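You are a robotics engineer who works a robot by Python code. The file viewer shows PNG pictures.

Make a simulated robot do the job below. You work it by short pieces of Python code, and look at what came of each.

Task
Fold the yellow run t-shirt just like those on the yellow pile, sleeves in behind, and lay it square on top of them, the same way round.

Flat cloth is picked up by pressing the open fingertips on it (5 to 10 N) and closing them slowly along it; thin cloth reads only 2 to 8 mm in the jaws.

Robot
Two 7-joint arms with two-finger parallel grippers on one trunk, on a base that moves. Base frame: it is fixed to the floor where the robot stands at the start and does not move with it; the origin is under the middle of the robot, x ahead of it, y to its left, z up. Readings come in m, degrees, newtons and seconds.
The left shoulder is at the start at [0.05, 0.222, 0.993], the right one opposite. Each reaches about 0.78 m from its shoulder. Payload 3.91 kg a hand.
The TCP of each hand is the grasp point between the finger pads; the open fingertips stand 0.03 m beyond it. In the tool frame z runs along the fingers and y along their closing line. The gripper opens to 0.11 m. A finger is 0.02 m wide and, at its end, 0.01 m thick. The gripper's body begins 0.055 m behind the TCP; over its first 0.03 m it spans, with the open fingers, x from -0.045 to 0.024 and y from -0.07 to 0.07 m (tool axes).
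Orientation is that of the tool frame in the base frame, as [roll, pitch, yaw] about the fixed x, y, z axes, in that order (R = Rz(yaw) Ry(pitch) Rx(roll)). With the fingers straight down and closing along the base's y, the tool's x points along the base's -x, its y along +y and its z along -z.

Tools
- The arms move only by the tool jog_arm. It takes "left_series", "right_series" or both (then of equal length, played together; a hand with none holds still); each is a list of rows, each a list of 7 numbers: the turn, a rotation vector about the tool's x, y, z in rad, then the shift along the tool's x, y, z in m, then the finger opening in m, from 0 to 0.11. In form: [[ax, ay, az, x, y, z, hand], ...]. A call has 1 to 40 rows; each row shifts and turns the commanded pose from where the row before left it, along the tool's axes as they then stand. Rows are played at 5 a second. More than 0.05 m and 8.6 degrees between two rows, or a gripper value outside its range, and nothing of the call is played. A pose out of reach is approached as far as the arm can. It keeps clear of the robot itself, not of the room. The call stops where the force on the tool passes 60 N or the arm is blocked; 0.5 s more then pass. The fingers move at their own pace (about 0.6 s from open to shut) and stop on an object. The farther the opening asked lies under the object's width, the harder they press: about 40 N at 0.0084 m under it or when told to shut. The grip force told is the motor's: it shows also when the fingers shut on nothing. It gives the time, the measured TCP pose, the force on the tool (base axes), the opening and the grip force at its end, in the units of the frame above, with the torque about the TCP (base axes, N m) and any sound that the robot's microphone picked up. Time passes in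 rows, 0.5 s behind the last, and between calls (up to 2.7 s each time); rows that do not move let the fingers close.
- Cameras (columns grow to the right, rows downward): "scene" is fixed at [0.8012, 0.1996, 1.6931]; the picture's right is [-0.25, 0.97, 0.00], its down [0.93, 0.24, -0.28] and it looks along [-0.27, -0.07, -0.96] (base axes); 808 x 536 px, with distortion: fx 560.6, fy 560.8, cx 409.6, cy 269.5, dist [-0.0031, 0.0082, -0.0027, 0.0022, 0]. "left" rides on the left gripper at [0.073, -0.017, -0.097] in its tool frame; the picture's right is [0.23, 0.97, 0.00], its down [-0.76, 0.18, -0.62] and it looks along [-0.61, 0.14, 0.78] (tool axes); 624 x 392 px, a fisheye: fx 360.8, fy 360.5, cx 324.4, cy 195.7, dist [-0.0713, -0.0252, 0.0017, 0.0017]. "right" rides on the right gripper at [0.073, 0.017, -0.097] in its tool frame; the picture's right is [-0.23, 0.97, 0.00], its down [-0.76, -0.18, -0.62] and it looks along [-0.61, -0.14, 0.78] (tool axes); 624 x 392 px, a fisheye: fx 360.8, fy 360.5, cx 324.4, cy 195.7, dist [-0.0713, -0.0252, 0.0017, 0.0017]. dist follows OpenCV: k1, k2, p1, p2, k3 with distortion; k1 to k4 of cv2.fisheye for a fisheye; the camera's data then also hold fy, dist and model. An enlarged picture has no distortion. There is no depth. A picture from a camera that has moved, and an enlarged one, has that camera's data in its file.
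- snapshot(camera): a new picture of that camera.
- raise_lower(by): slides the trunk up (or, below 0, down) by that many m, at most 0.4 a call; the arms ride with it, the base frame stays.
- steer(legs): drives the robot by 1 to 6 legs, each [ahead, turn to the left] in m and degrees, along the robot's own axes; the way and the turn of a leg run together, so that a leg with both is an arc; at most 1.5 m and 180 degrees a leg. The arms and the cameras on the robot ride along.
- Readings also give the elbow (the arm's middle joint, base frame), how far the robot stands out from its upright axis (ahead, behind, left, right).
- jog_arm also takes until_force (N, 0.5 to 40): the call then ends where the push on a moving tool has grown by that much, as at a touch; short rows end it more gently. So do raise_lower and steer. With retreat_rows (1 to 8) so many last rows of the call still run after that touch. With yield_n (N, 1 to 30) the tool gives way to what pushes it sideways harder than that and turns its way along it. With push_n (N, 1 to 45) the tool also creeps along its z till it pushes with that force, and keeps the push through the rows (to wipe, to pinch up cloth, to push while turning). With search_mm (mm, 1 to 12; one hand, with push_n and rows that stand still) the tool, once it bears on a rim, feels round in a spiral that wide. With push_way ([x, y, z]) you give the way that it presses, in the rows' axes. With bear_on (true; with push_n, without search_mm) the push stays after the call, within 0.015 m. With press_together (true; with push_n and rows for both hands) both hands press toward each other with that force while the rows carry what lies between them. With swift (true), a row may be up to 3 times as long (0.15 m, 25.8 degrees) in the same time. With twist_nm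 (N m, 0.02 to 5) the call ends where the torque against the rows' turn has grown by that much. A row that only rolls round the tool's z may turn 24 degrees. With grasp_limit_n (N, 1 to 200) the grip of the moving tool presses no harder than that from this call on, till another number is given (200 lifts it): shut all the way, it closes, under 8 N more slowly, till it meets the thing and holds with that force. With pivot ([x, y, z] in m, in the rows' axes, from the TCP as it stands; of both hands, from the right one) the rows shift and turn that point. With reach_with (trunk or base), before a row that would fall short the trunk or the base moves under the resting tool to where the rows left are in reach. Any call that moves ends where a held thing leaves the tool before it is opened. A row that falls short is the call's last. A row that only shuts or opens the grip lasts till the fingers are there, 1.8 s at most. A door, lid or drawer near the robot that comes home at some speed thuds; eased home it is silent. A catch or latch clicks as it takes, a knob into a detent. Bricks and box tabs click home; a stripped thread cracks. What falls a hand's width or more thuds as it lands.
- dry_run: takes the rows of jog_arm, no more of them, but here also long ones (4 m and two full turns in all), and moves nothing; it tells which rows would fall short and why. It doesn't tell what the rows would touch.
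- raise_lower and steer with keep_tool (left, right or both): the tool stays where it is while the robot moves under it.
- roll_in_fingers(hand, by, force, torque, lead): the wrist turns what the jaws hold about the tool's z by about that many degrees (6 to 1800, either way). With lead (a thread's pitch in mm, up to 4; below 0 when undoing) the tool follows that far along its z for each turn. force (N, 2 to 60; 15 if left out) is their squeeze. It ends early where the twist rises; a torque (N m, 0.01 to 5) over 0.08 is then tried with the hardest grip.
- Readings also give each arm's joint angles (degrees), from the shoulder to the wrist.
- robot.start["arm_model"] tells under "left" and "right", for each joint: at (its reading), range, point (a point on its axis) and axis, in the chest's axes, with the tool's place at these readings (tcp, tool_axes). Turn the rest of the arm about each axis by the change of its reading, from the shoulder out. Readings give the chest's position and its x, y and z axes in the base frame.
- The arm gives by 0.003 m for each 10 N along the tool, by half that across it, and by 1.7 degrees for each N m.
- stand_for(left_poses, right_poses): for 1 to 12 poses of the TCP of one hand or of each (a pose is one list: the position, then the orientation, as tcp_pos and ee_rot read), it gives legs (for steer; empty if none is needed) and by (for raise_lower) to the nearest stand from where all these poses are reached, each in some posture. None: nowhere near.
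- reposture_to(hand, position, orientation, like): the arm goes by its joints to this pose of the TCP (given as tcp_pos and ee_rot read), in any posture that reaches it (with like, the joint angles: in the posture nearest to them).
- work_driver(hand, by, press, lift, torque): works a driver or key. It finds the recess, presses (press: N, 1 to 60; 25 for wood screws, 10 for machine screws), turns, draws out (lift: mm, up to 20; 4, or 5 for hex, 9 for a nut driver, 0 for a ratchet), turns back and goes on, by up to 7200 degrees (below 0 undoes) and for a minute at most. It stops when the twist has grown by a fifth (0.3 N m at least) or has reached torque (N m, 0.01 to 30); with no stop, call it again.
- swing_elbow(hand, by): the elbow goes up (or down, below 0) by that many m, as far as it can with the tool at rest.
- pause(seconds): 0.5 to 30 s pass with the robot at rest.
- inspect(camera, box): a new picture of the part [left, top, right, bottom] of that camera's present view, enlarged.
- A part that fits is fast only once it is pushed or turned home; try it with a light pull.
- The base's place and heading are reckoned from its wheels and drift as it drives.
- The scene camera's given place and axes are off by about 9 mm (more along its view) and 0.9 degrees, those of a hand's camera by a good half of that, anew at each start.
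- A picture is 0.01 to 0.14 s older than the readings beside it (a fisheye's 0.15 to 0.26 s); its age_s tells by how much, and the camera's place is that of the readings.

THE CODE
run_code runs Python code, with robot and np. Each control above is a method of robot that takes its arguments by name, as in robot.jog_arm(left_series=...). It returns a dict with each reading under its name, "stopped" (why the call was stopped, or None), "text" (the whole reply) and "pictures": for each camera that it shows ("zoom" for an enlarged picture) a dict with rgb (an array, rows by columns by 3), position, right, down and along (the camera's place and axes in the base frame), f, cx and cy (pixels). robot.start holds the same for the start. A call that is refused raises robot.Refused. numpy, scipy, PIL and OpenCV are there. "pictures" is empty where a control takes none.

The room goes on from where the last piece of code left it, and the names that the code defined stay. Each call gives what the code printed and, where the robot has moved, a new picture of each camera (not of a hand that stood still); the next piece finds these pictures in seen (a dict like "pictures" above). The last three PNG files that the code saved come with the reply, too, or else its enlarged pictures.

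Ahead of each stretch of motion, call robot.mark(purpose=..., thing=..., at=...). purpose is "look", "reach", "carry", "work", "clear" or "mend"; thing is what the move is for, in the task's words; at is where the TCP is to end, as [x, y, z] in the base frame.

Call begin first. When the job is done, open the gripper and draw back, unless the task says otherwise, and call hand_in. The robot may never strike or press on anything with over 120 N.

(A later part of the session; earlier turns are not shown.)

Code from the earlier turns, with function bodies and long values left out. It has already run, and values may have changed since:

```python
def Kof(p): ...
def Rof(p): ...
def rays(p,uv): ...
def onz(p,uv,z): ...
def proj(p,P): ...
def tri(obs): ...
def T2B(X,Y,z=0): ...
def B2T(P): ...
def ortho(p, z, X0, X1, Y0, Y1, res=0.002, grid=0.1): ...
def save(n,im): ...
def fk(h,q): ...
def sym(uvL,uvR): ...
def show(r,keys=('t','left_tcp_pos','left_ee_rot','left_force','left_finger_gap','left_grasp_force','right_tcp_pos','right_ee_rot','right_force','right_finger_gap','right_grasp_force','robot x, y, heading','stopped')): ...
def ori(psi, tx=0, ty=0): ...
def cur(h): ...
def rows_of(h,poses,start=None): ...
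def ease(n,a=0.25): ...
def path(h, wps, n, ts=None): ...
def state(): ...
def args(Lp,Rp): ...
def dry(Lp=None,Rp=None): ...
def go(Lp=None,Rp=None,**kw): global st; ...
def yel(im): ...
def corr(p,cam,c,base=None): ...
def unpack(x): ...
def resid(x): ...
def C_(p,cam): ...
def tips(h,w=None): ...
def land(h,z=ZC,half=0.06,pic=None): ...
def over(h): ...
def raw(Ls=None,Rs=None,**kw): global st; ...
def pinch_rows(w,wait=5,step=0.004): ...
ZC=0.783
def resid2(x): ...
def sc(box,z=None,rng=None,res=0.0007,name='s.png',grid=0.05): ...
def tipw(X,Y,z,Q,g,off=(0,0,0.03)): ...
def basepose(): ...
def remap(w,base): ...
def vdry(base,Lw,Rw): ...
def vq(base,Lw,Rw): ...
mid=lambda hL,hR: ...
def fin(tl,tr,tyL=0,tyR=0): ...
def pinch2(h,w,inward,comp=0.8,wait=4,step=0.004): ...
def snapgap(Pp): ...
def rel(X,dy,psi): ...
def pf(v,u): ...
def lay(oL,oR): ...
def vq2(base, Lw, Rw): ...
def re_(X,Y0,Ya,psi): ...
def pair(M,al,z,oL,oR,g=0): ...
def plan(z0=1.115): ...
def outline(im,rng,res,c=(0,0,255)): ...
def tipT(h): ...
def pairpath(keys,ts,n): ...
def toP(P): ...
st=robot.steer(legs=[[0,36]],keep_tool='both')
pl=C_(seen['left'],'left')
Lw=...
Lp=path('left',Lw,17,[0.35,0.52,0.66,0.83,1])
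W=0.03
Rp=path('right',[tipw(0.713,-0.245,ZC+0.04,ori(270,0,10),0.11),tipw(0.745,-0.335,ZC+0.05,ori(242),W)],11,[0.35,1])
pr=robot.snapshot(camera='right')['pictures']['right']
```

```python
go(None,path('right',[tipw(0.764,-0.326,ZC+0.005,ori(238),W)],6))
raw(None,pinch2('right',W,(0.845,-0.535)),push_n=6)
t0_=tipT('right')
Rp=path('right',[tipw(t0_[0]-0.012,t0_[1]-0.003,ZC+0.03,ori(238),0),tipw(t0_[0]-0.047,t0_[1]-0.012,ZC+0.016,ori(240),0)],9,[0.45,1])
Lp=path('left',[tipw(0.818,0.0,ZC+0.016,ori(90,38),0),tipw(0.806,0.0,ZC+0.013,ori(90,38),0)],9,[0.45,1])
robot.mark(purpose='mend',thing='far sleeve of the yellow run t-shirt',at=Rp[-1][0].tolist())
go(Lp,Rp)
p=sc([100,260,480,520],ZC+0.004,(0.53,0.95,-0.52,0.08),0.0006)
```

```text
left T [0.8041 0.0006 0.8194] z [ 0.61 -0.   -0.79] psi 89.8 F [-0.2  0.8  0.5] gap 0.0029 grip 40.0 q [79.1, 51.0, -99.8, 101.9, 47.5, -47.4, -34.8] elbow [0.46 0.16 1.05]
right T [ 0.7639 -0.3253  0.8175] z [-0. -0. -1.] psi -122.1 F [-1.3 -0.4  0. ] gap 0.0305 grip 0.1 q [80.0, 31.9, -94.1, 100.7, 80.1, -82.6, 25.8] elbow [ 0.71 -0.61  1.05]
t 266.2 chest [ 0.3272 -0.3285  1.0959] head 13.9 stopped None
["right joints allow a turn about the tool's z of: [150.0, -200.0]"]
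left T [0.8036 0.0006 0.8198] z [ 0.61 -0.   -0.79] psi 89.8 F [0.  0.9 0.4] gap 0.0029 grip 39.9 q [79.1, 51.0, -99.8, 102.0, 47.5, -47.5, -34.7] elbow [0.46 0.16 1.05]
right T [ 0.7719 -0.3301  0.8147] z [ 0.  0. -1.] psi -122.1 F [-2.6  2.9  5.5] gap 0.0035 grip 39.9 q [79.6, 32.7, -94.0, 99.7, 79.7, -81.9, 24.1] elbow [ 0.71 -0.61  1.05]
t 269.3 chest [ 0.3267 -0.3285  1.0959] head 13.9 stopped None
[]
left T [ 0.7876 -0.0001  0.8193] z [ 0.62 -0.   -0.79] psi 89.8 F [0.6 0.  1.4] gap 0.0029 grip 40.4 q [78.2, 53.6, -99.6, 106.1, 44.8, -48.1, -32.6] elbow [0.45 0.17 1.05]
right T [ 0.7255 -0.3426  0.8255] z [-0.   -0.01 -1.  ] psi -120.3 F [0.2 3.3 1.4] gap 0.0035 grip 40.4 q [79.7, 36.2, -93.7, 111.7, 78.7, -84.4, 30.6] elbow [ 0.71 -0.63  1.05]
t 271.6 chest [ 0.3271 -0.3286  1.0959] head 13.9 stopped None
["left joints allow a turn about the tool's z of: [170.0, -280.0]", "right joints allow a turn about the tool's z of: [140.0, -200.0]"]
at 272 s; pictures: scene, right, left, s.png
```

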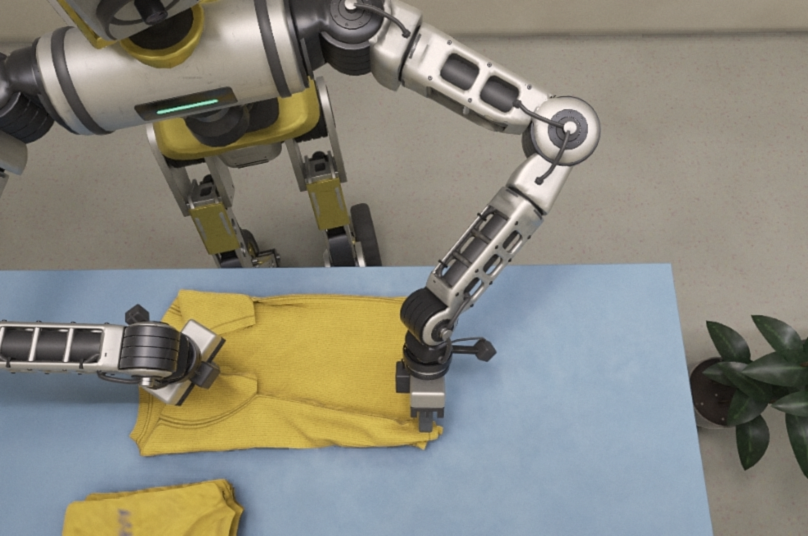

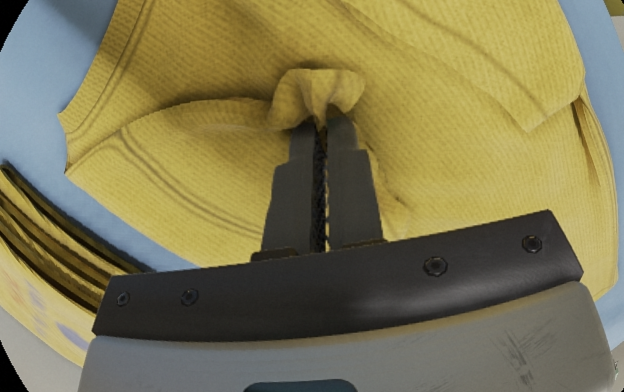

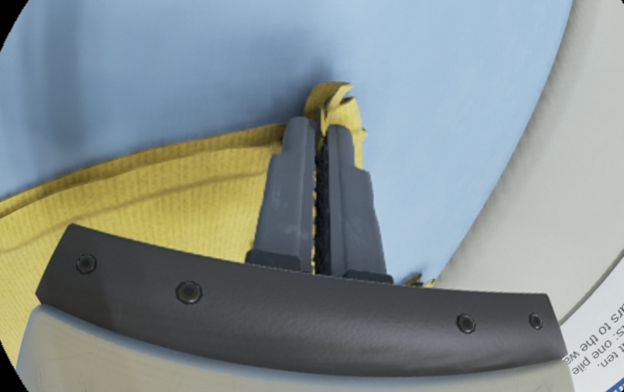

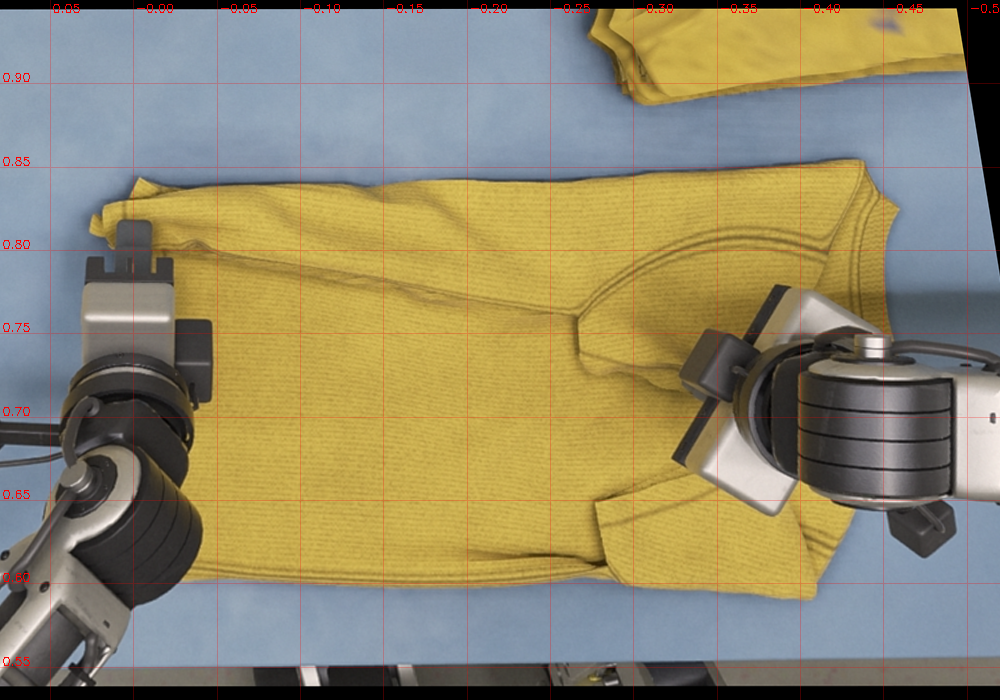

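```python
t0_=tipT('right')
Rw=[tipw(t0_[0],t0_[1],ZC+0.005,ori(240),0),tipw(t0_[0]-0.011,t0_[1]+0.007,ZC+0.004,ori(240),0.03),tipw(t0_[0]-0.016,t0_[1]+0.009,ZC+0.04,ori(246),0.03),tipw(0.655,-0.355,ZC+0.045,ori(285),0.03)]
Lw=[tipw(0.812,0.0,ZC+0.016,ori(90,20),0.02),tipw(0.808,0.0,ZC+0.011,ori(90,-3),0.02),tipw(0.772,0.0,ZC+0.011,ori(90,-6),0.02),tipw(0.75,0.0,ZC+0.05,ori(90),0.028),tipw(0.63,-0.008,ZC+0.045,ori(90),0.028)]
Rp=snapgap(path('right',Rw,24,[0.15,0.42,0.6,1])); Lp=snapgap(path('left',Lw,24,[0.16,0.32,0.52,0.66,1]))
Rp[-1]=(*Rp[-1][:2],0.03); Lp[-1]=(*Lp[-1][:2],0.028)
dry(Lp,Rp)
robot.mark(purpose='reach',thing='near sleeve and hem corner of the yellow run t-shirt',at=Lp[-1][0].tolist())
go(Lp,Rp)
pl=robot.snapshot(camera='left')['pictures']['left']; pr=robot.snapshot(camera='right')['pictures']['right']
save('l.png',np.hstack([land('left',ZC,0.08,pic=pl)[:500,:500],land('right',ZC+0.005,0.08,pic=pr)[:500,:500]]))
p=sc([100,260,480,520],ZC+0.004,(0.53,0.95,-0.52,0.08),0.0006)
```

```text
left_series 24 max step 0.02 7.0
right_series 24 max step 0.0137 4.7
every row is in reach
left T [ 0.6298 -0.0089  0.8582] z [ 0. -0. -1.] psi 90.2 F [0.3 0.6 0.2] gap 0.028 grip 0.0 q [90.3, 61.4, -99.8, 120.9, 85.1, -81.6, -43.8] elbow [0.42 0.18 1.09]
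right T [ 0.6548 -0.3553  0.8576] z [ 0. -0. -1.] psi -74.8 F [-0.3  1.5 -0.7] gap 0.0286 grip 0.2 q [83.8, 38.5, -94.0, 128.6, 81.1, -87.1, -0.8] elbow [ 0.71 -0.64  1.07]
t 278.2 chest [ 0.3272 -0.3286  1.094 ] head 13.9 stopped None
["left joints allow a turn about the tool's z of: [120.0, -210.0]", "right joints allow a turn about the tool's z of: [170.0, -170.0]"]
at 278 s; pictures: scene, right, left, l.png, s.png
```

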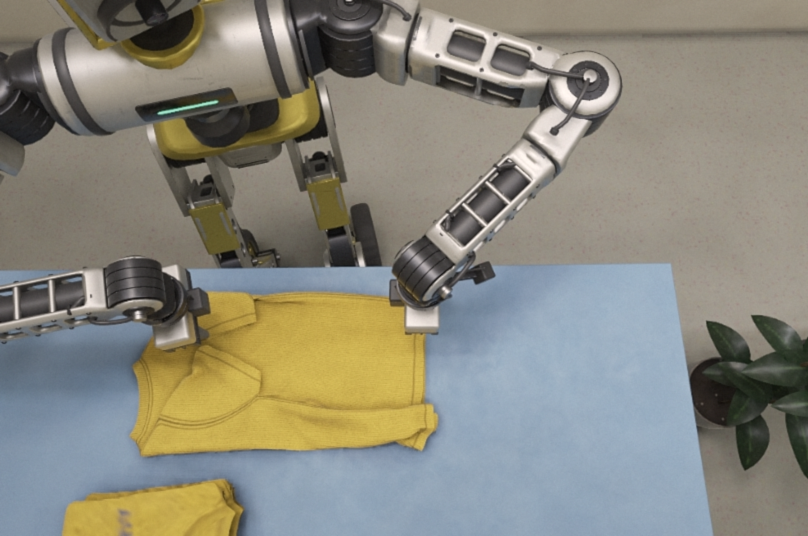

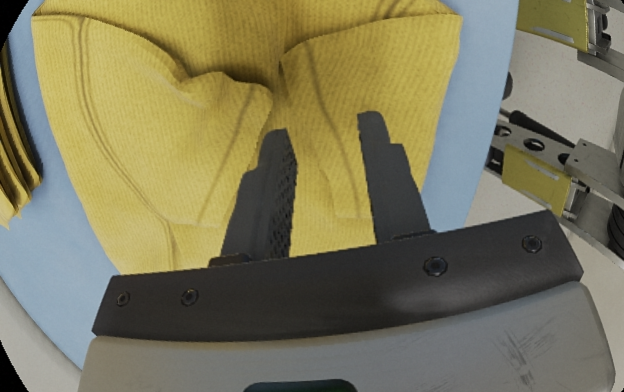

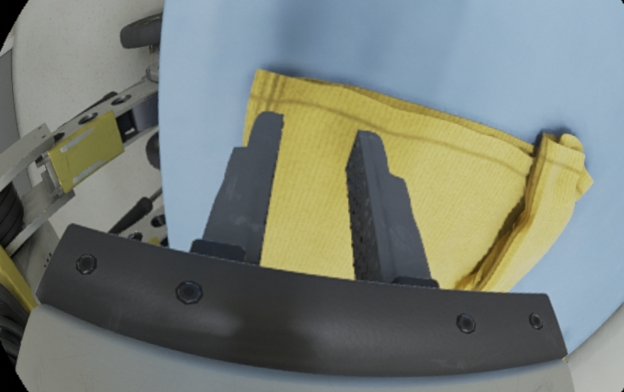

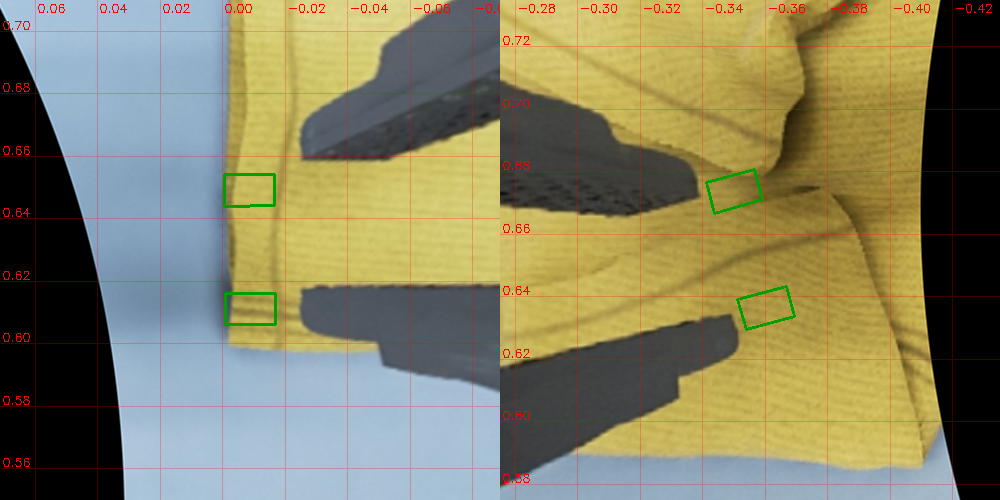

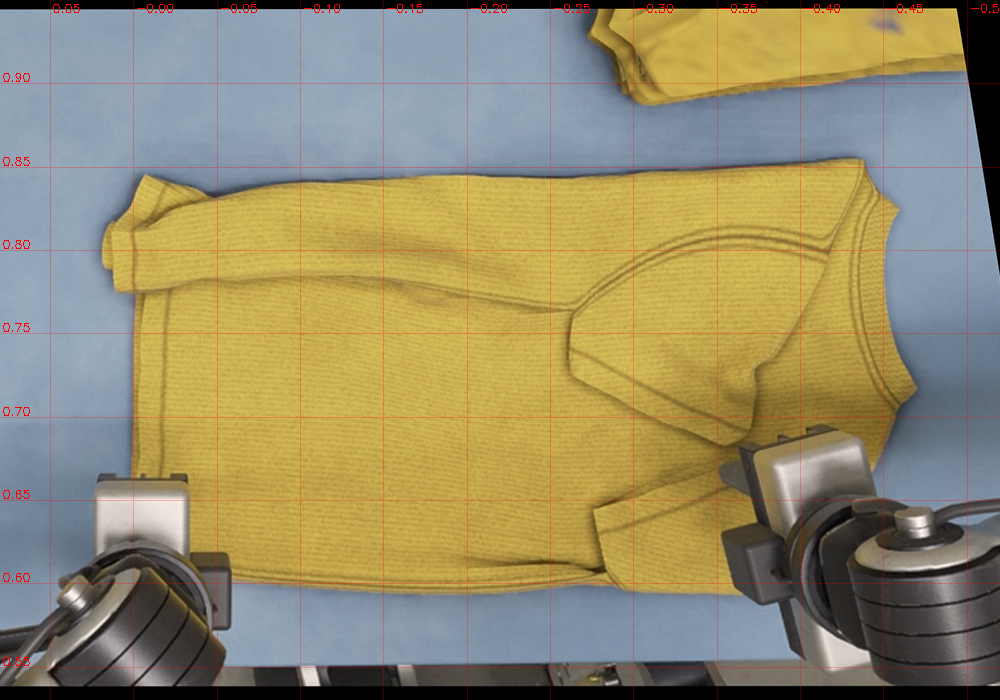

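```python
go(path('left',[tipw(0.6155,-0.016,ZC+0.002,ori(90),0.022)],6),path('right',[tipw(0.642,-0.355,ZC+0.005,ori(286),0.03)],6))
Ls=pinch2('left',0.022,(1,0)); Rs=pinch2('right',0.03,(-0.96,-0.28))
n=max(len(Ls),len(Rs)); Ls=[Ls[0]]*(n-len(Ls))+Ls
robot.mark(purpose='work',thing='near sleeve and hem corner of the yellow run t-shirt',at=T2B(0.62,-0.016,0.812).tolist())
raw(Ls,Rs,push_n=7)
if min(st['left_finger_gap'],st['right_finger_gap'])>0.001:
    Lw=[tipw(0.632,-0.016,ZC+0.022,ori(90,-8),0),tipw(0.652,-0.016,ZC+0.03,ori(90,-20),0),tipw(0.664,-0.016,ZC+0.021,ori(90,-30),0),tipw(0.672,-0.016,ZC+0.012,ori(90,-38),0)]
    Rw=[tipw(0.64,-0.359,ZC+0.045,ori(288),0),tipw(0.675,-0.36,ZC+0.07,ori(292),0),tipw(0.725,-0.36,ZC+0.055,ori(297),0),tipw(0.762,-0.36,ZC+0.02,ori(301),0)]
    ts=[0.22,0.48,0.75,1]
    Lp,Rp=path('left',Lw,17,ts),path('right',Rw,17,ts)
    t_=robot.dry_run(**args(Lp,Rp))['text']; print(t_)
    if 'every row' in t_:
        robot.mark(purpose='work',thing='near side of the yellow run t-shirt',at=Rp[-1][0].tolist()); go(Lp,Rp)
        p=sc([100,260,480,520],ZC+0.004,(0.53,0.95,-0.52,0.08),0.0006)
```

```text
left T [ 0.6162 -0.016   0.8149] z [ 0. -0. -1.] psi 90.2 F [-1.2  1.   0.3] gap 0.022 grip 0.1 q [86.7, 60.9, -104.9, 122.2, 78.9, -75.8, -40.8] elbow [0.42 0.18 1.08]
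right T [ 0.642  -0.3553  0.8178] z [-0.01  0.01 -1.  ] psi -74.4 F [0.4 2.  1.2] gap 0.0286 grip 0.0 q [78.8, 37.9, -97.8, 128.7, 74.0, -83.8, 0.4] elbow [ 0.7  -0.64  1.04]
t 279.8 chest [ 0.3272 -0.3286  1.0932] head 13.9 stopped None
["left joints allow a turn about the tool's z of: [130.0, -210.0]", "right joints allow a turn about the tool's z of: [180.0, -170.0]"]
left T [ 0.6224 -0.0162  0.8121] z [-0.  0. -1.] psi 90.3 F [-2.3  0.9  7.6] gap 0.002 grip 39.5 q [86.2, 59.6, -104.6, 120.4, 79.0, -75.8, -41.1] elbow [0.42 0.18 1.08]
right T [ 0.6325 -0.3569  0.8144] z [-0.    0.01 -1.  ] psi -74.1 F [1.9 1.4 6.3] gap 0.002 grip 40.0 q [78.0, 37.7, -98.4, 130.3, 72.4, -83.9, 2.2] elbow [ 0.7  -0.64  1.04]
t 282.8 chest [ 0.3265 -0.3288  1.0933] head 13.9 stopped None
[]
every row is in reach
left T [ 0.6907 -0.0166  0.8164] z [-0.62  0.   -0.79] psi 89.4 F [-1.1  0.4  0.2] gap 0.002 grip 40.1 q [82.8, 28.4, -103.4, 67.6, 106.6, -106.6, -64.8] elbow [0.55 0.08 1.06]
right T [ 0.7612 -0.3609  0.8287] z [-0.   -0.01 -1.  ] psi -58.9 F [-1.4  1.   0.5] gap 0.0018 grip 40.0 q [82.0, 38.8, -94.4, 106.6, 81.4, -83.1, -38.6] elbow [ 0.71 -0.64  1.06]
t 286.7 chest [ 0.3271 -0.3286  1.0932] head 13.9 stopped None
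["left joints allow a turn about the tool's z of: [100.0, -250.0]", "right joints allow a turn about the tool's z of: [210.0, -130.0]"]
at 287 s; pictures: scene, right, left, s.png
```

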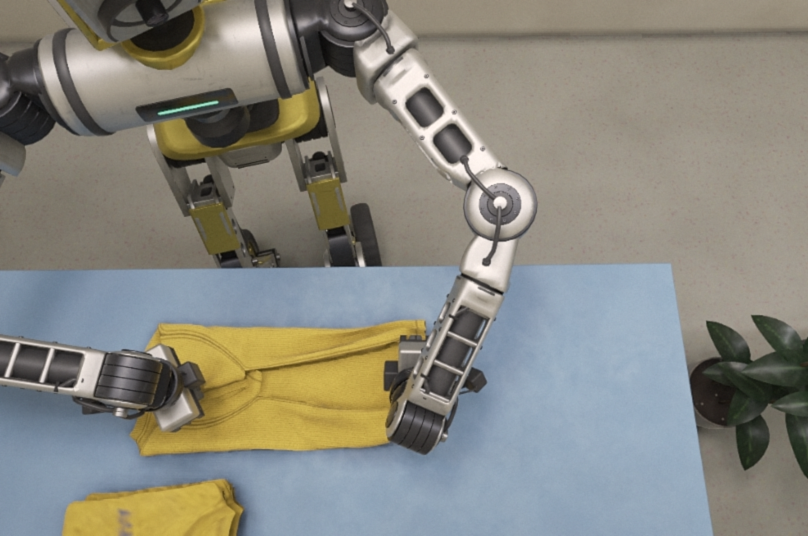

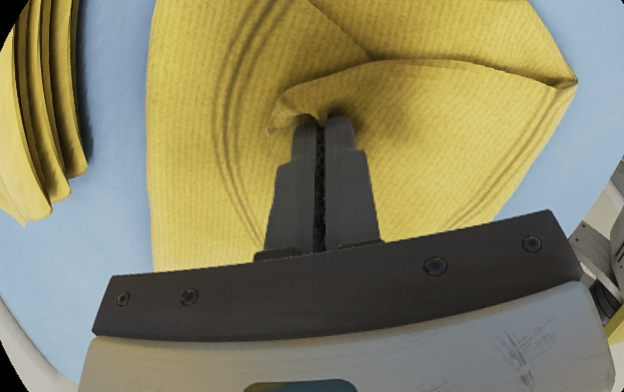

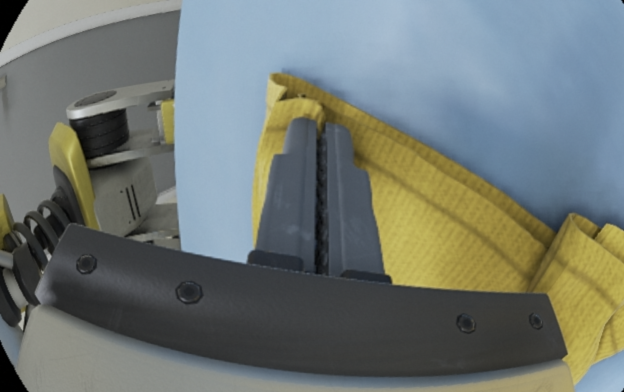

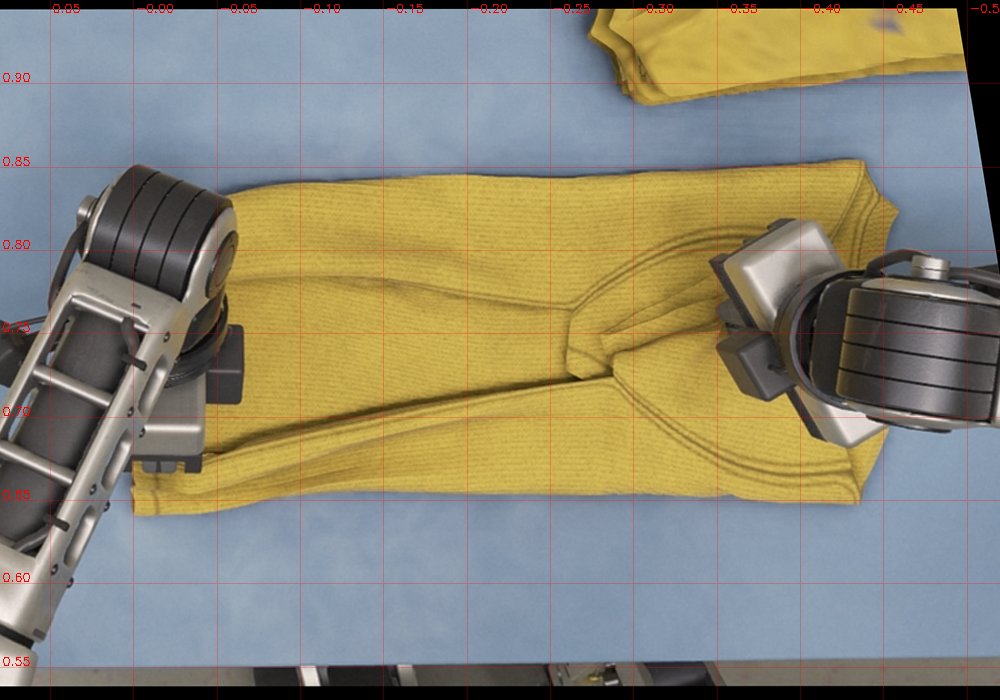

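```python
Rw=[tipw(0.793,-0.358,ZC+0.022,ori(301),0),tipw(0.793,-0.358,ZC+0.009,ori(301),0),tipw(0.805,-0.351,ZC+0.008,ori(301),0.03),tipw(0.812,-0.347,ZC+0.03,ori(301),0.03),tipw(0.80,-0.36,ZC+0.09,ori(280),0.03)]
Lw=[tipw(0.694,-0.016,ZC+0.012,ori(90,-36),0),tipw(0.69,-0.016,ZC+0.015,ori(90,-18),0.02),tipw(0.688,-0.016,ZC+0.0095,ori(90,4),0.02),tipw(0.735,-0.016,ZC+0.0095,ori(90,6),0.02),tipw(0.76,0.0,ZC+0.09,ori(75),0.028)]
ts=[0.2,0.36,0.55,0.78,1]
Rp=snapgap(path('right',Rw,24,ts)); Lp=snapgap(path('left',Lw,24,ts))
Rp[-1]=(*Rp[-1][:2],0.03); Lp[-1]=(*Lp[-1][:2],0.028)
dry(Lp,Rp)
robot.mark(purpose='work',thing='near side of the yellow run t-shirt',at=Rp[-1][0].tolist())
go(Lp,Rp)
p=sc([100,260,480,520],ZC+0.004,(0.53,0.95,-0.52,0.08),0.0006)
```

```text
left_series 24 max step 0.0192 5.6
right_series 24 max step 0.0127 4.6
every row is in reach
left T [0.7607 0.0008 0.9027] z [ 0. -0. -1.] psi 75.1 F [-0.9  0.9 -0.1] gap 0.0281 grip 0.0 q [95.3, 41.9, -97.6, 87.7, 94.2, -86.0, -73.5] elbow [0.51 0.13 1.11]
right T [ 0.8001 -0.3594  0.9038] z [ 0.  0. -1.] psi -80.2 F [ 0.1  1.3 -1.5] gap 0.0301 grip 0.1 q [89.3, 37.7, -88.8, 99.6, 89.5, -90.7, -24.1] elbow [ 0.71 -0.63  1.09]
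t 292.4 chest [ 0.3271 -0.3285  1.0921] head 13.9 stopped None
["left joints allow a turn about the tool's z of: [90.0, -240.0]", "right joints allow a turn about the tool's z of: [190.0, -140.0]"]
at 292 s; pictures: scene, right, left, s.png
```

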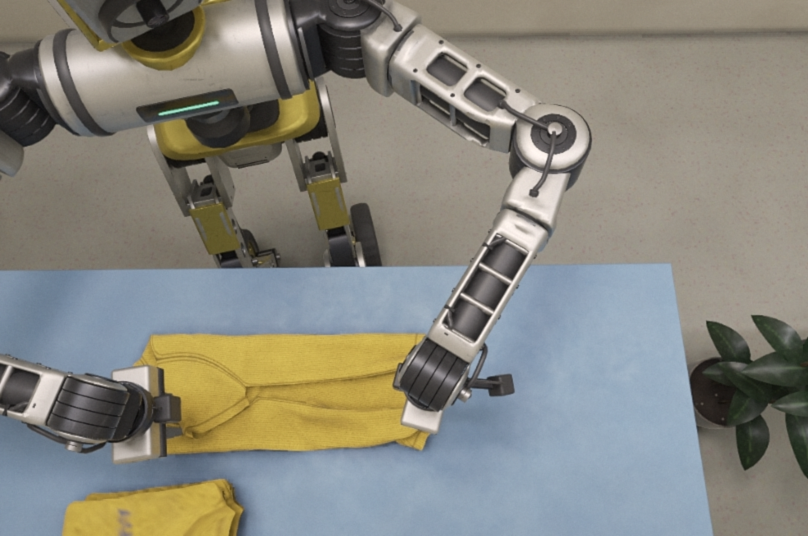

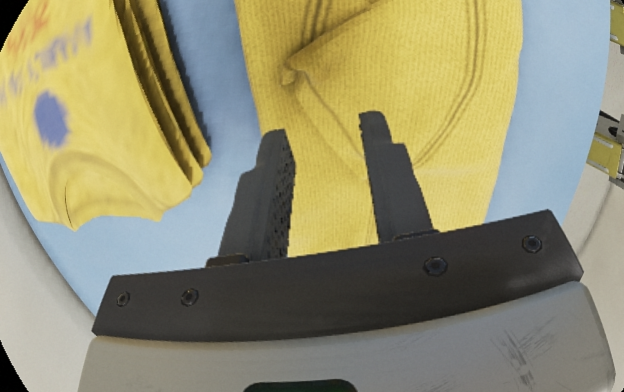

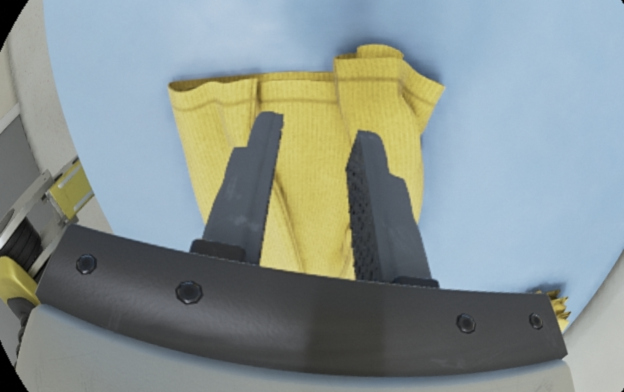

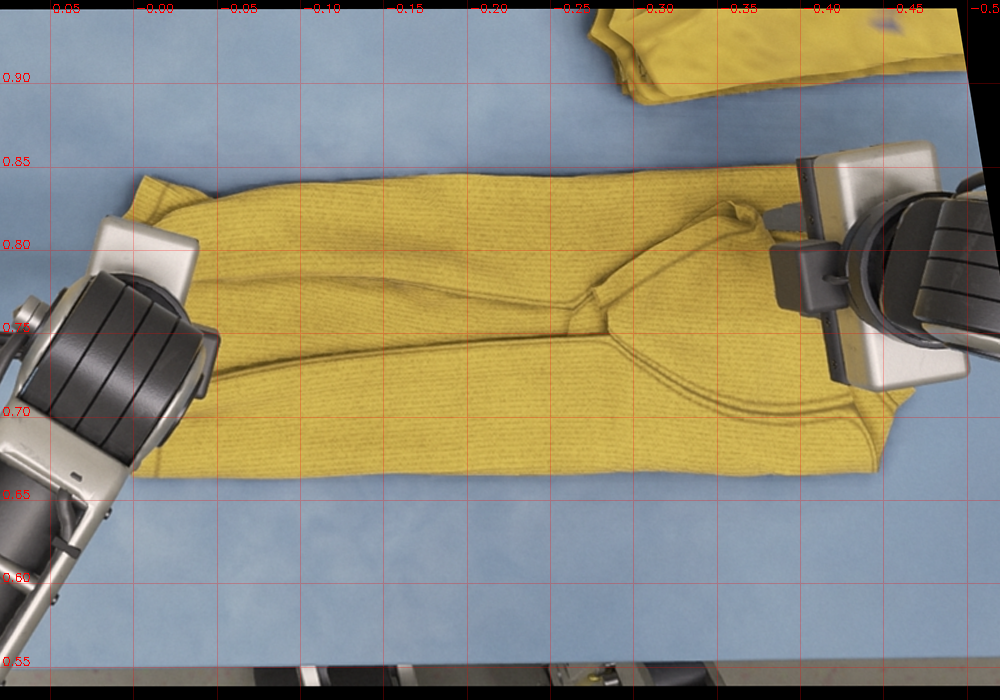

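```python
XN,XF=0.681,0.822; W=0.03
X_,Y_,h_,z_=basepose()
A_L=[tipw(XF,-0.01,ZC+0.06,ori(20),W),tipw(XF,-0.022,ZC+0.004,ori(0),W),tipw(XF,-0.11,ZC+0.12,ori(0),0),tipw(XF,-0.21,ZC+0.17,ori(0),0)]
A_R=[tipw(XN+0.03,-0.15,ZC+0.08,ori(210),W),tipw(XN,-0.025,ZC+0.003,ori(180),W),tipw(XN,-0.11,ZC+0.12,ori(180),0),tipw(XN,-0.21,ZC+0.17,ori(180),0)]
B_L=[tipw(XF,-0.30,ZC+0.11,ori(0,0,5),0),tipw(XF+0.005,-0.372,ZC+0.028,ori(0,0,12),0)]
B_R=[tipw(XN,-0.30,ZC+0.11,ori(180,0,10),0),tipw(XN+0.005,-0.372,ZC+0.028,ori(180,0,25),0)]
print('A',[(h,vq((X_,Y_,h),A_L,A_R)) for h in (h_,10,5,0)])
print('AB',[(h,vq((X_,Y_,h),A_L+B_L,A_R+B_R)) for h in (h_,10,5)])
print('B',[(h,vq((X_,Y_,h),A_L[-1:]+B_L,A_R[-1:]+B_R)) for h in (5,0,-10,-15,-21)])
save('c.png',ortho(C_(seen['left'],'left'),ZC+0.005,0.64,0.88,-0.09,0.04,0.0003,0.02))
```

```text
A [(np.float64(13.92239717264063), 'R:2: joint 2 at its 0.031'), (10, 'R:2: joint 2 at its 0.058'), (5, 'R:2: joint 2 at its 0.092'), (0, 'R:2: joint 2 at its 0.128')]
AB [(np.float64(13.92239717264063), 'L:6: joint 2 at its 0.06|R:2: joint 2 at its 0.031'), (10, 'L:6: joint 2 at its 0.028|R:2: joint 2 at its 0.058'), (5, 'R:2: joint 2 at its 0.092')]
B [(5, 'ok'), (0, 'ok'), (-10, 'ok'), (-15, 'ok'), (-21, 'R:1: joint 2 at its 0.037')]
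at 292 s; pictures: scene, c.png
```

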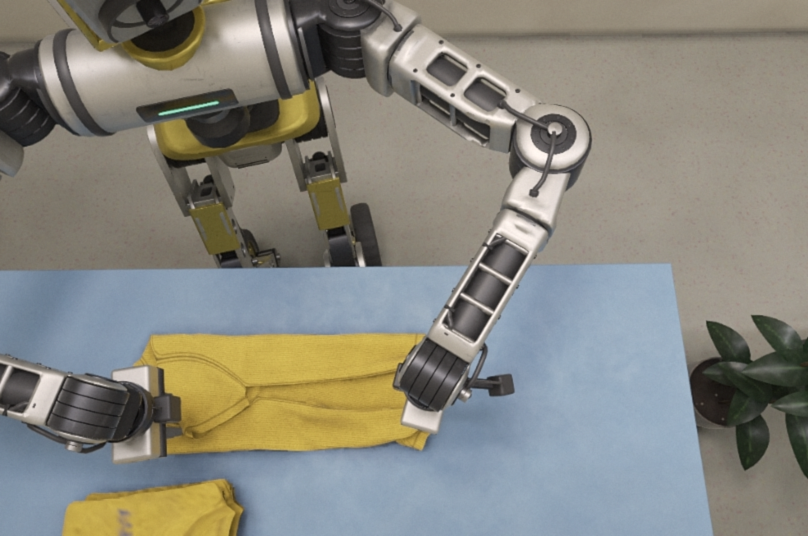

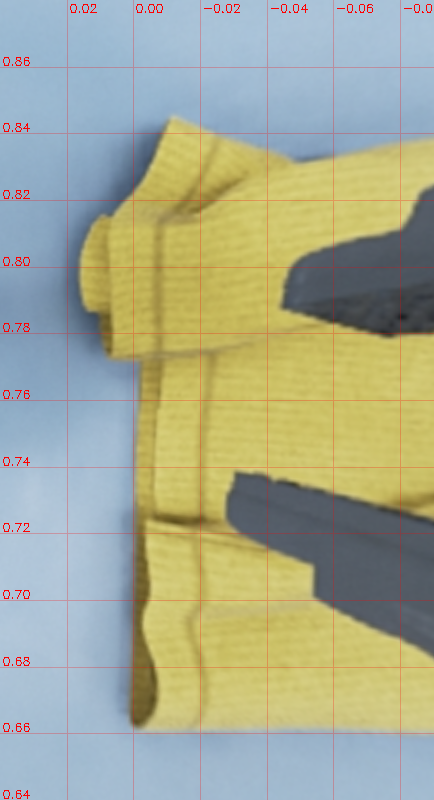

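```python
XN,XF=0.679,0.823
A_L=[tipw(XF,-0.01,ZC+0.06,ori(20),W),tipw(XF,-0.026,ZC+0.004,ori(0),W),tipw(XF,-0.11,ZC+0.12,ori(0),0),tipw(XF,-0.23,ZC+0.17,ori(0),0)]
A_R=[tipw(XN+0.03,-0.15,ZC+0.08,ori(210),W),tipw(XN,-0.026,ZC+0.003,ori(180),W),tipw(XN,-0.11,ZC+0.12,ori(180),0),tipw(XN,-0.23,ZC+0.17,ori(180),0)]
res_=[(h,vq((X_,Y_,h),A_L,A_R)) for h in (19,21,23)]; print(res_)
if res_[1][1]=='ok':
    robot.mark(purpose='reach',thing='hem corners of the yellow run t-shirt',at=T2B(XN,-0.026,0.83).tolist())
    st=robot.steer(legs=[[0,7.2]]); state()
    Lp=path('left',[tipw(XF-0.004,-0.012,ZC+0.06,ori(14),W),tipw(XF,-0.026,ZC+0.025,ori(0),W)],17,[0.75,1])
    Rp=path('right',[tipw(XN+0.004,-0.075,ZC+0.065,ori(198),W),tipw(XN,-0.026,ZC+0.025,ori(180),W)],17,[0.75,1])
    Lp=[(P,Q,0.028) for P,Q,g in Lp]; Rp=[(P,Q,0.03) for P,Q,g in Rp]
    t_=robot.dry_run(**args(Lp,Rp))['text']; print(t_)
    if 'every row' in t_:
        go(Lp,Rp)
        pl=robot.snapshot(camera='left')['pictures']['left']; pr=robot.snapshot(camera='right')['pictures']['right']
        save('l.png',np.hstack([land('left',ZC+0.005,pic=pl)[:500,:500],land('right',ZC+0.005,pic=pr)[:500,:500]]))
```

```text
[(19, 'R:3: the arm would  0.133'), (21, 'R:2: the arm would  0.027'), (23, 'L:2: the arm would  0.006|R:2: the arm would  0.036')]
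at 292 s; pictures: scene
```

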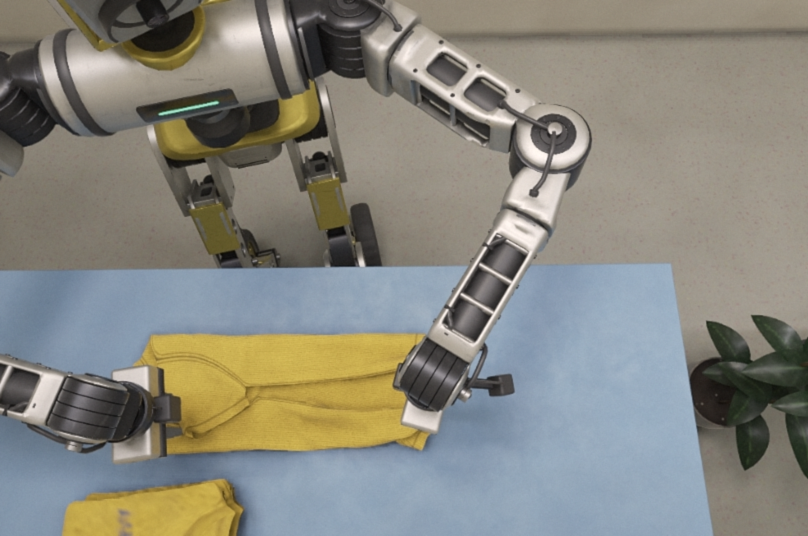

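```python
for h in (h_,17):
  for oL,oR in [((0,0),(10,8)),((0,-6),(10,8)),((0,-6),(20,5)),((0,-6),(20,8)),((0,-6),(0,9)),((0,-6),(25,0)),((0,-6),(-10,8))]:
    A_L=[tipw(XF,-0.01,ZC+0.06,ori(20,*oL),W),tipw(XF,-0.026,ZC+0.004,ori(0,*oL),W),tipw(XF,-0.11,ZC+0.12,ori(0,*oL),0),tipw(XF,-0.22,ZC+0.17,ori(0,0,-6),0)]
    A_R=[tipw(XN+0.03,-0.15,ZC+0.08,ori(210,*oR),W),tipw(XN,-0.026,ZC+0.003,ori(180,*oR),W),tipw(XN,-0.11,ZC+0.12,ori(180,oR[0],12),0),tipw(XN,-0.22,ZC+0.17,ori(180,oR[0],14),0)]
    print(round(h),oL,oR,vq((X_,Y_,h),A_L,A_R))
```

```text
14 (0, 0) (10, 8) ok
14 (0, -6) (10, 8) ok
14 (0, -6) (20, 5) R:2: joint 2 at its 0.009
14 (0, -6) (20, 8) ok
14 (0, -6) (0, 9) ok
14 (0, -6) (25, 0) R:2: joint 2 at its 0.033
14 (0, -6) (-10, 8) ok
17 (0, 0) (10, 8) ok
17 (0, -6) (10, 8) ok
17 (0, -6) (20, 5) ok
17 (0, -6) (20, 8) ok
17 (0, -6) (0, 9) ok
17 (0, -6) (25, 0) R:2: joint 2 at its 0.014
17 (0, -6) (-10, 8) ok
at 292 s; pictures: scene
```

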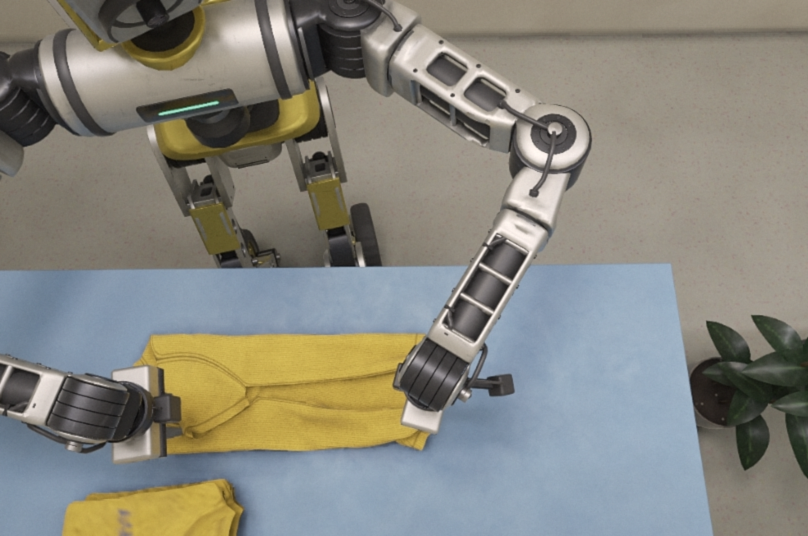

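```python
robot.mark(purpose='reach',thing='hem corners of the yellow run t-shirt',at=T2B(XN,-0.026,0.83).tolist())
Lp=path('left',[tipw(XF-0.004,-0.012,ZC+0.06,ori(14,0,-3),W),tipw(XF,-0.026,ZC+0.025,ori(0,0,-3),W)],18,[0.75,1])
Rp=path('right',[tipw(XN+0.004,-0.085,ZC+0.065,ori(198,10,8),W),tipw(XN,-0.028,ZC+0.025,ori(180,10,7),W)],18,[0.75,1])
Lp=[(P,Q,0.028) for P,Q,g in Lp]; Rp=[(P,Q,0.03) for P,Q,g in Rp]
t_=robot.dry_run(**args(Lp,Rp))['text']; print(t_)
if 'every row' in t_:
    go(Lp,Rp)
    pl=robot.snapshot(camera='left')['pictures']['left']; pr=robot.snapshot(camera='right')['pictures']['right']
    save('l.png',np.hstack([land('left',ZC+0.005,pic=pl)[:500,:500],land('right',ZC+0.005,pic=pr)[:500,:500]]))
```

```text
every row is in reach
left T [ 0.8222 -0.0242  0.8375] z [-0.   -0.05 -1.  ] psi 0.1 F [0.2 1.  0.5] gap 0.0281 grip 0.0 q [86.2, 28.3, -96.7, 66.4, 93.0, -79.8, -156.0] elbow [0.55 0.08 1.07]
right T [ 0.6732 -0.0322  0.8364] z [ 0.17  0.12 -0.98] psi 179.4 F [-0.5 -0.3 -0.8] gap 0.0301 grip 0.0 q [78.8, -21.9, -91.6, 60.4, 68.8, -81.4, 97.6] elbow [ 0.65 -0.34  1.04]
t 296.4 chest [ 0.3271 -0.3286  1.0929] head 13.9 stopped None
["left joints allow a turn about the tool's z of: [10.0, -330.0]", "right joints allow a turn about the tool's z of: [80.0, -270.0]"]
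at 296 s; pictures: scene, right, left, l.png
```

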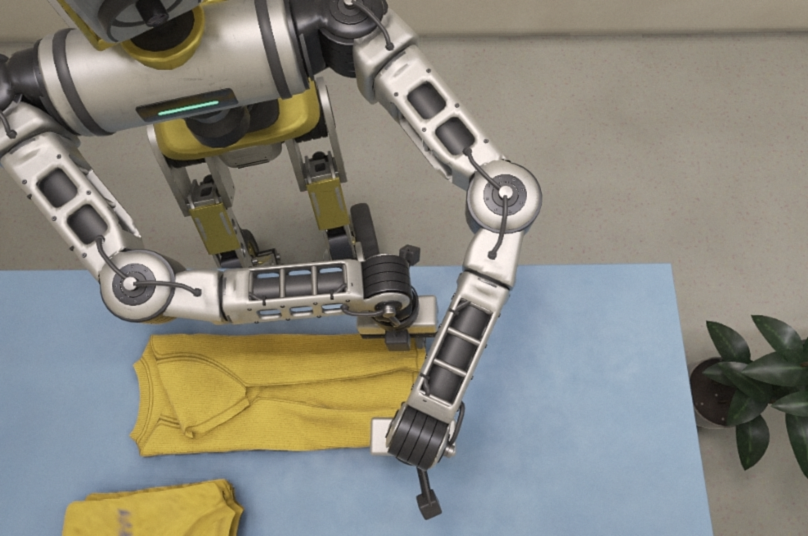

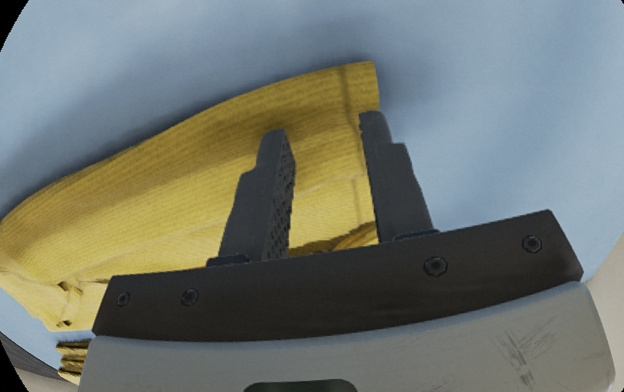

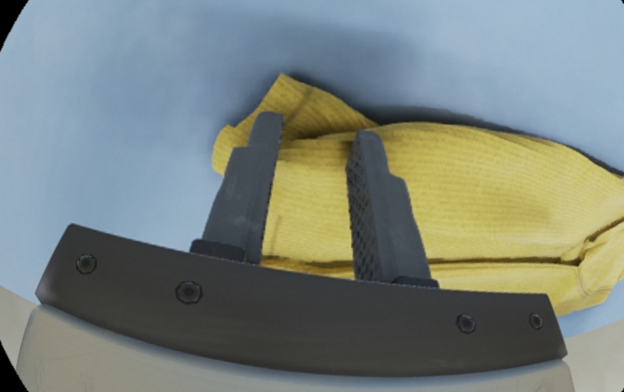

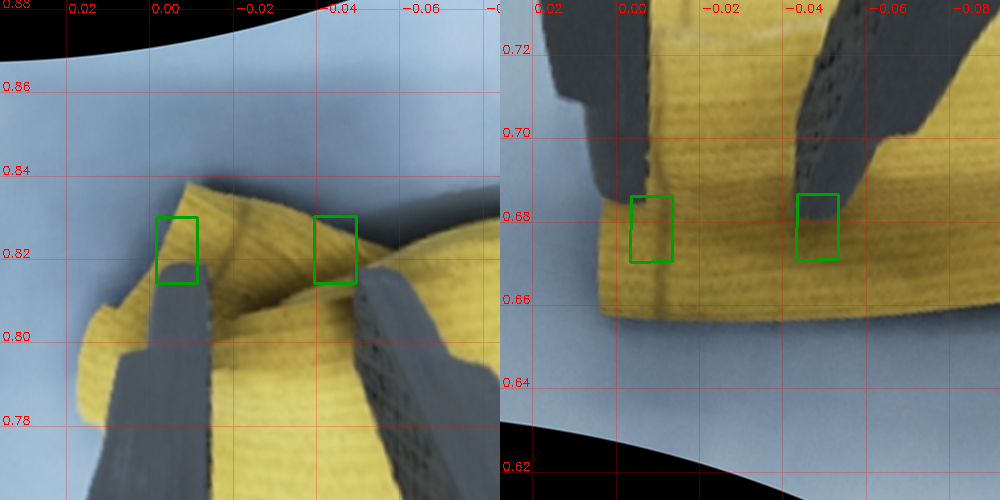

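```python
XN,XF=0.674,0.816
go(path('left',[tipw(XF,-0.024,ZC+0.007,ori(0,0,-3),0.028)],4),path('right',[tipw(XN,-0.027,ZC+0.006,ori(180,10,7),0.03)],4))
Ls=pinch2('left',0.028,(0,-1),comp=0.5,wait=5); Rs=pinch2('right',0.03,(0,-1),comp=0.5,wait=5); n=max(len(Ls),len(Rs)); Ls=[Ls[0]]*(n-len(Ls))+Ls; Rs=[Rs[0]]*(n-len(Rs))+Rs
robot.mark(purpose='work',thing='hem of the yellow run t-shirt',at=T2B(XN,-0.06,0.87).tolist())
raw(Ls,Rs,push_n=8)
go(path('left',[tipw(XF,-0.06,ZC+0.055,ori(0,0,-3),0)],6),path('right',[tipw(XN,-0.062,ZC+0.055,ori(180,10,9),0)],6));
```

```text
left T [ 0.8164 -0.0222  0.82  ] z [ 0.   -0.05 -1.  ] psi 0.2 F [-0.   1.5  1.6] gap 0.0281 grip 0.0 q [84.4, 29.2, -97.0, 67.5, 91.9, -77.9, -155.5] elbow [0.55 0.09 1.06]
right T [ 0.6684 -0.0309  0.8187] z [ 0.18  0.12 -0.98] psi 179.5 F [-0.1  0.3 -0.2] gap 0.0301 grip 0.0 q [77.4, -22.5, -94.1, 59.6, 68.6, -79.1, 98.3] elbow [ 0.65 -0.34  1.03]
t 297.6 chest [ 0.3271 -0.3286  1.0935] head 13.9 stopped None
["left joints allow a turn about the tool's z of: [10.0, -330.0]", "right joints allow a turn about the tool's z of: [70.0, -270.0]"]
left T [ 0.8167 -0.0284  0.8153] z [ 0.01 -0.05 -1.  ] psi 0.3 F [-1.5  2.4  8.4] gap 0.0034 grip 12.7 q [83.6, 28.6, -96.8, 67.5, 91.2, -77.3, -154.8] elbow [0.55 0.09 1.06]
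right T [ 0.669  -0.0359  0.815 ] z [ 0.17  0.13 -0.98] psi 179.5 F [0.1 2.5 7.6] gap 0.002 grip 40.4 q [76.8, -21.4, -94.1, 61.0, 67.8, -79.0, 98.6] elbow [ 0.65 -0.35  1.03]
t 305.5 chest [ 0.3261 -0.3291  1.0935] head 13.9 stopped None
[]
left T [ 0.8161 -0.059   0.8637] z [-0.01 -0.05 -1.  ] psi -0.2 F [ 0.1  0.8 -0.2] gap 0.0032 grip 12.4 q [87.9, 27.0, -94.3, 71.3, 92.6, -83.2, -150.0] elbow [0.56 0.08 1.08]
right T [ 0.6701 -0.0663  0.8633] z [ 0.17  0.15 -0.98] psi 179.3 F [-1.2  0.3 -2.8] gap 0.002 grip 40.4 q [81.0, -13.2, -89.2, 75.4, 69.6, -84.4, 103.0] elbow [ 0.68 -0.38  1.05]
t 307.6 chest [ 0.3271 -0.3286  1.0934] head 13.9 stopped None
["left joints allow a turn about the tool's z of: [20.0, -320.0]", "right joints allow a turn about the tool's z of: [70.0, -270.0]"]
at 308 s; pictures: scene, right, left
```

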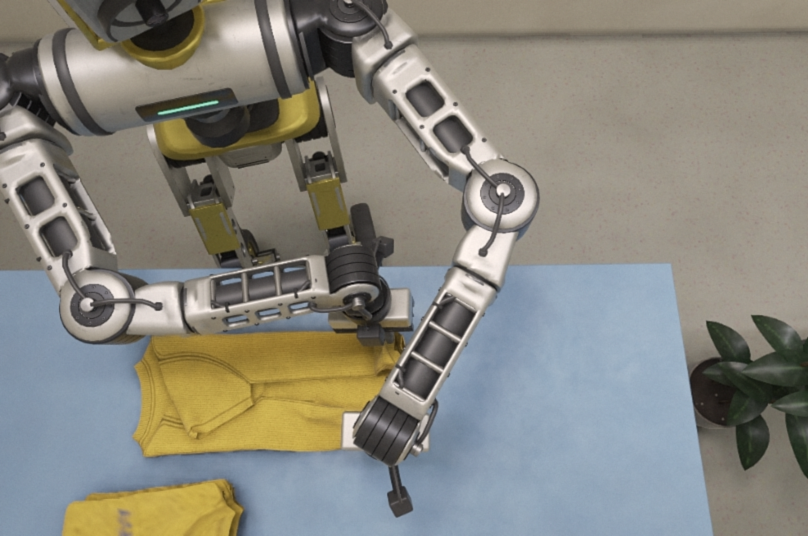

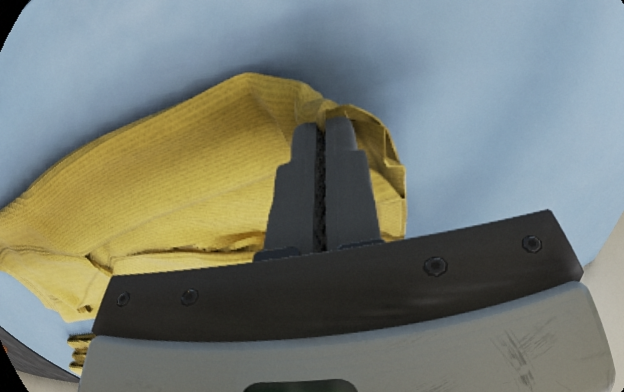

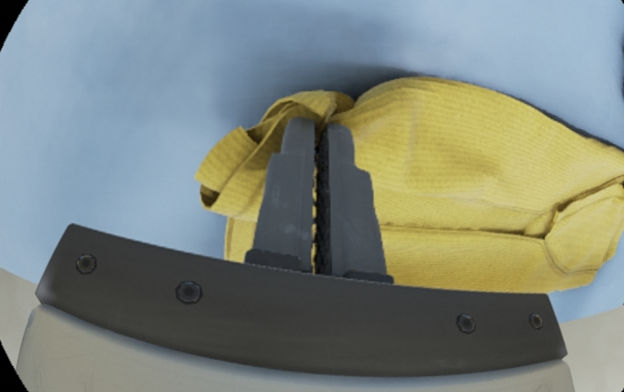

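```python
Lp=path('left',[tipw(XF+0.002,-0.125,ZC+0.115,ori(0,0,-4),0),tipw(XF+0.005,-0.22,ZC+0.16,ori(0,0,-5),0)],10); Rp=path('right',[tipw(XN+0.002,-0.127,ZC+0.115,ori(180,7,11),0),tipw(XN+0.005,-0.222,ZC+0.16,ori(180,4,12),0)],10)
t_=robot.dry_run(**args(Lp,Rp))['text']; print(t_)
if 'every row' in t_:
    go(Lp,Rp)
    st=robot.steer(legs=[[0,-26]],keep_tool='both'); state()
    Lp=path('left',[tipw(XF+0.009,-0.295,ZC+0.105,ori(0,0,10),0),tipw(XF+0.012,-0.358,ZC+0.028,ori(0,0,25),0)],12); Rp=path('right',[tipw(XN+0.009,-0.297,ZC+0.105,ori(180,0,20),0),tipw(XN+0.012,-0.36,ZC+0.028,ori(180,0,28),0)],12)
    t_=robot.dry_run(**args(Lp,Rp))['text']; print(t_)
    if 'every row' in t_ and st['stopped'] is None:
        robot.mark(purpose='work',thing='hem of the yellow run t-shirt',at=Lp[-1][0].tolist()); go(Lp,Rp)
        p=sc([100,290,330,490],ZC+0.01,(0.62,0.9,-0.5,-0.17),0.0005)
```

```text
every row is in reach
left T [ 0.8207 -0.2172  0.9731] z [-0.01 -0.09 -1.  ] psi 0.0 F [-0.3  1.  -0.4] gap 0.0032 grip 12.2 q [97.5, 7.3, -88.0, 65.6, 99.5, -92.2, -134.9] elbow [ 0.6  -0.01  1.13]
right T [ 0.6758 -0.2297  0.9709] z [ 0.07  0.21 -0.97] psi 179.2 F [-0.8  2.1 -0.3] gap 0.002 grip 40.0 q [86.8, 19.3, -74.1, 113.1, 85.2, -94.3, 106.7] elbow [ 0.73 -0.54  1.08]
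t 310.2 chest [ 0.3272 -0.3285  1.0922] head 13.9 stopped None
["left joints allow a turn about the tool's z of: [30.0, -330.0]", "right joints allow a turn about the tool's z of: [70.0, -270.0]"]
left T [ 0.8207 -0.2165  0.9727] z [-0.   -0.09 -1.  ] psi -0.2 F [-0.1 -0.2 -0.3] gap 0.0032 grip 12.7 q [99.6, 49.2, -90.0, 98.7, 99.7, -91.8, -118.1] elbow [0.67 0.04 1.13]
right T [ 0.6759 -0.2292  0.9702] z [ 0.07  0.21 -0.98] psi 179.2 F [ 0.2  0.6 -0.4] gap 0.002 grip 40.1 q [89.0, -9.7, -77.5, 89.6, 85.5, -90.3, 86.9] elbow [ 0.63 -0.55  1.09]
t 314.7 chest [ 0.3271 -0.3284  1.0934] head -12.0 stopped None
every row is in reach
left T [ 0.8275 -0.3707  0.8386] z [ 0.    0.42 -0.91] psi 0.1 F [0.1 1.1 1.2] gap 0.0032 grip 12.2 q [88.3, 1.4, -105.3, 59.6, 87.6, -99.4, -109.8] elbow [ 0.71 -0.2   1.08]
right T [ 0.686  -0.3748  0.8377] z [ 0.    0.47 -0.88] psi -179.9 F [-1.   1.5  0.5] gap 0.002 grip 39.8 q [65.0, 25.9, -78.5, 107.6, 80.0, -71.0, 64.8] elbow [ 0.55 -0.72  0.98]
t 317.7 chest [ 0.3271 -0.3287  1.093 ] head -12.0 stopped None
["left joints allow a turn about the tool's z of: [60.0, -280.0]", "right joints allow a turn about the tool's z of: [110.0, -230.0]"]
at 318 s; pictures: scene, right, left, s.png
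```

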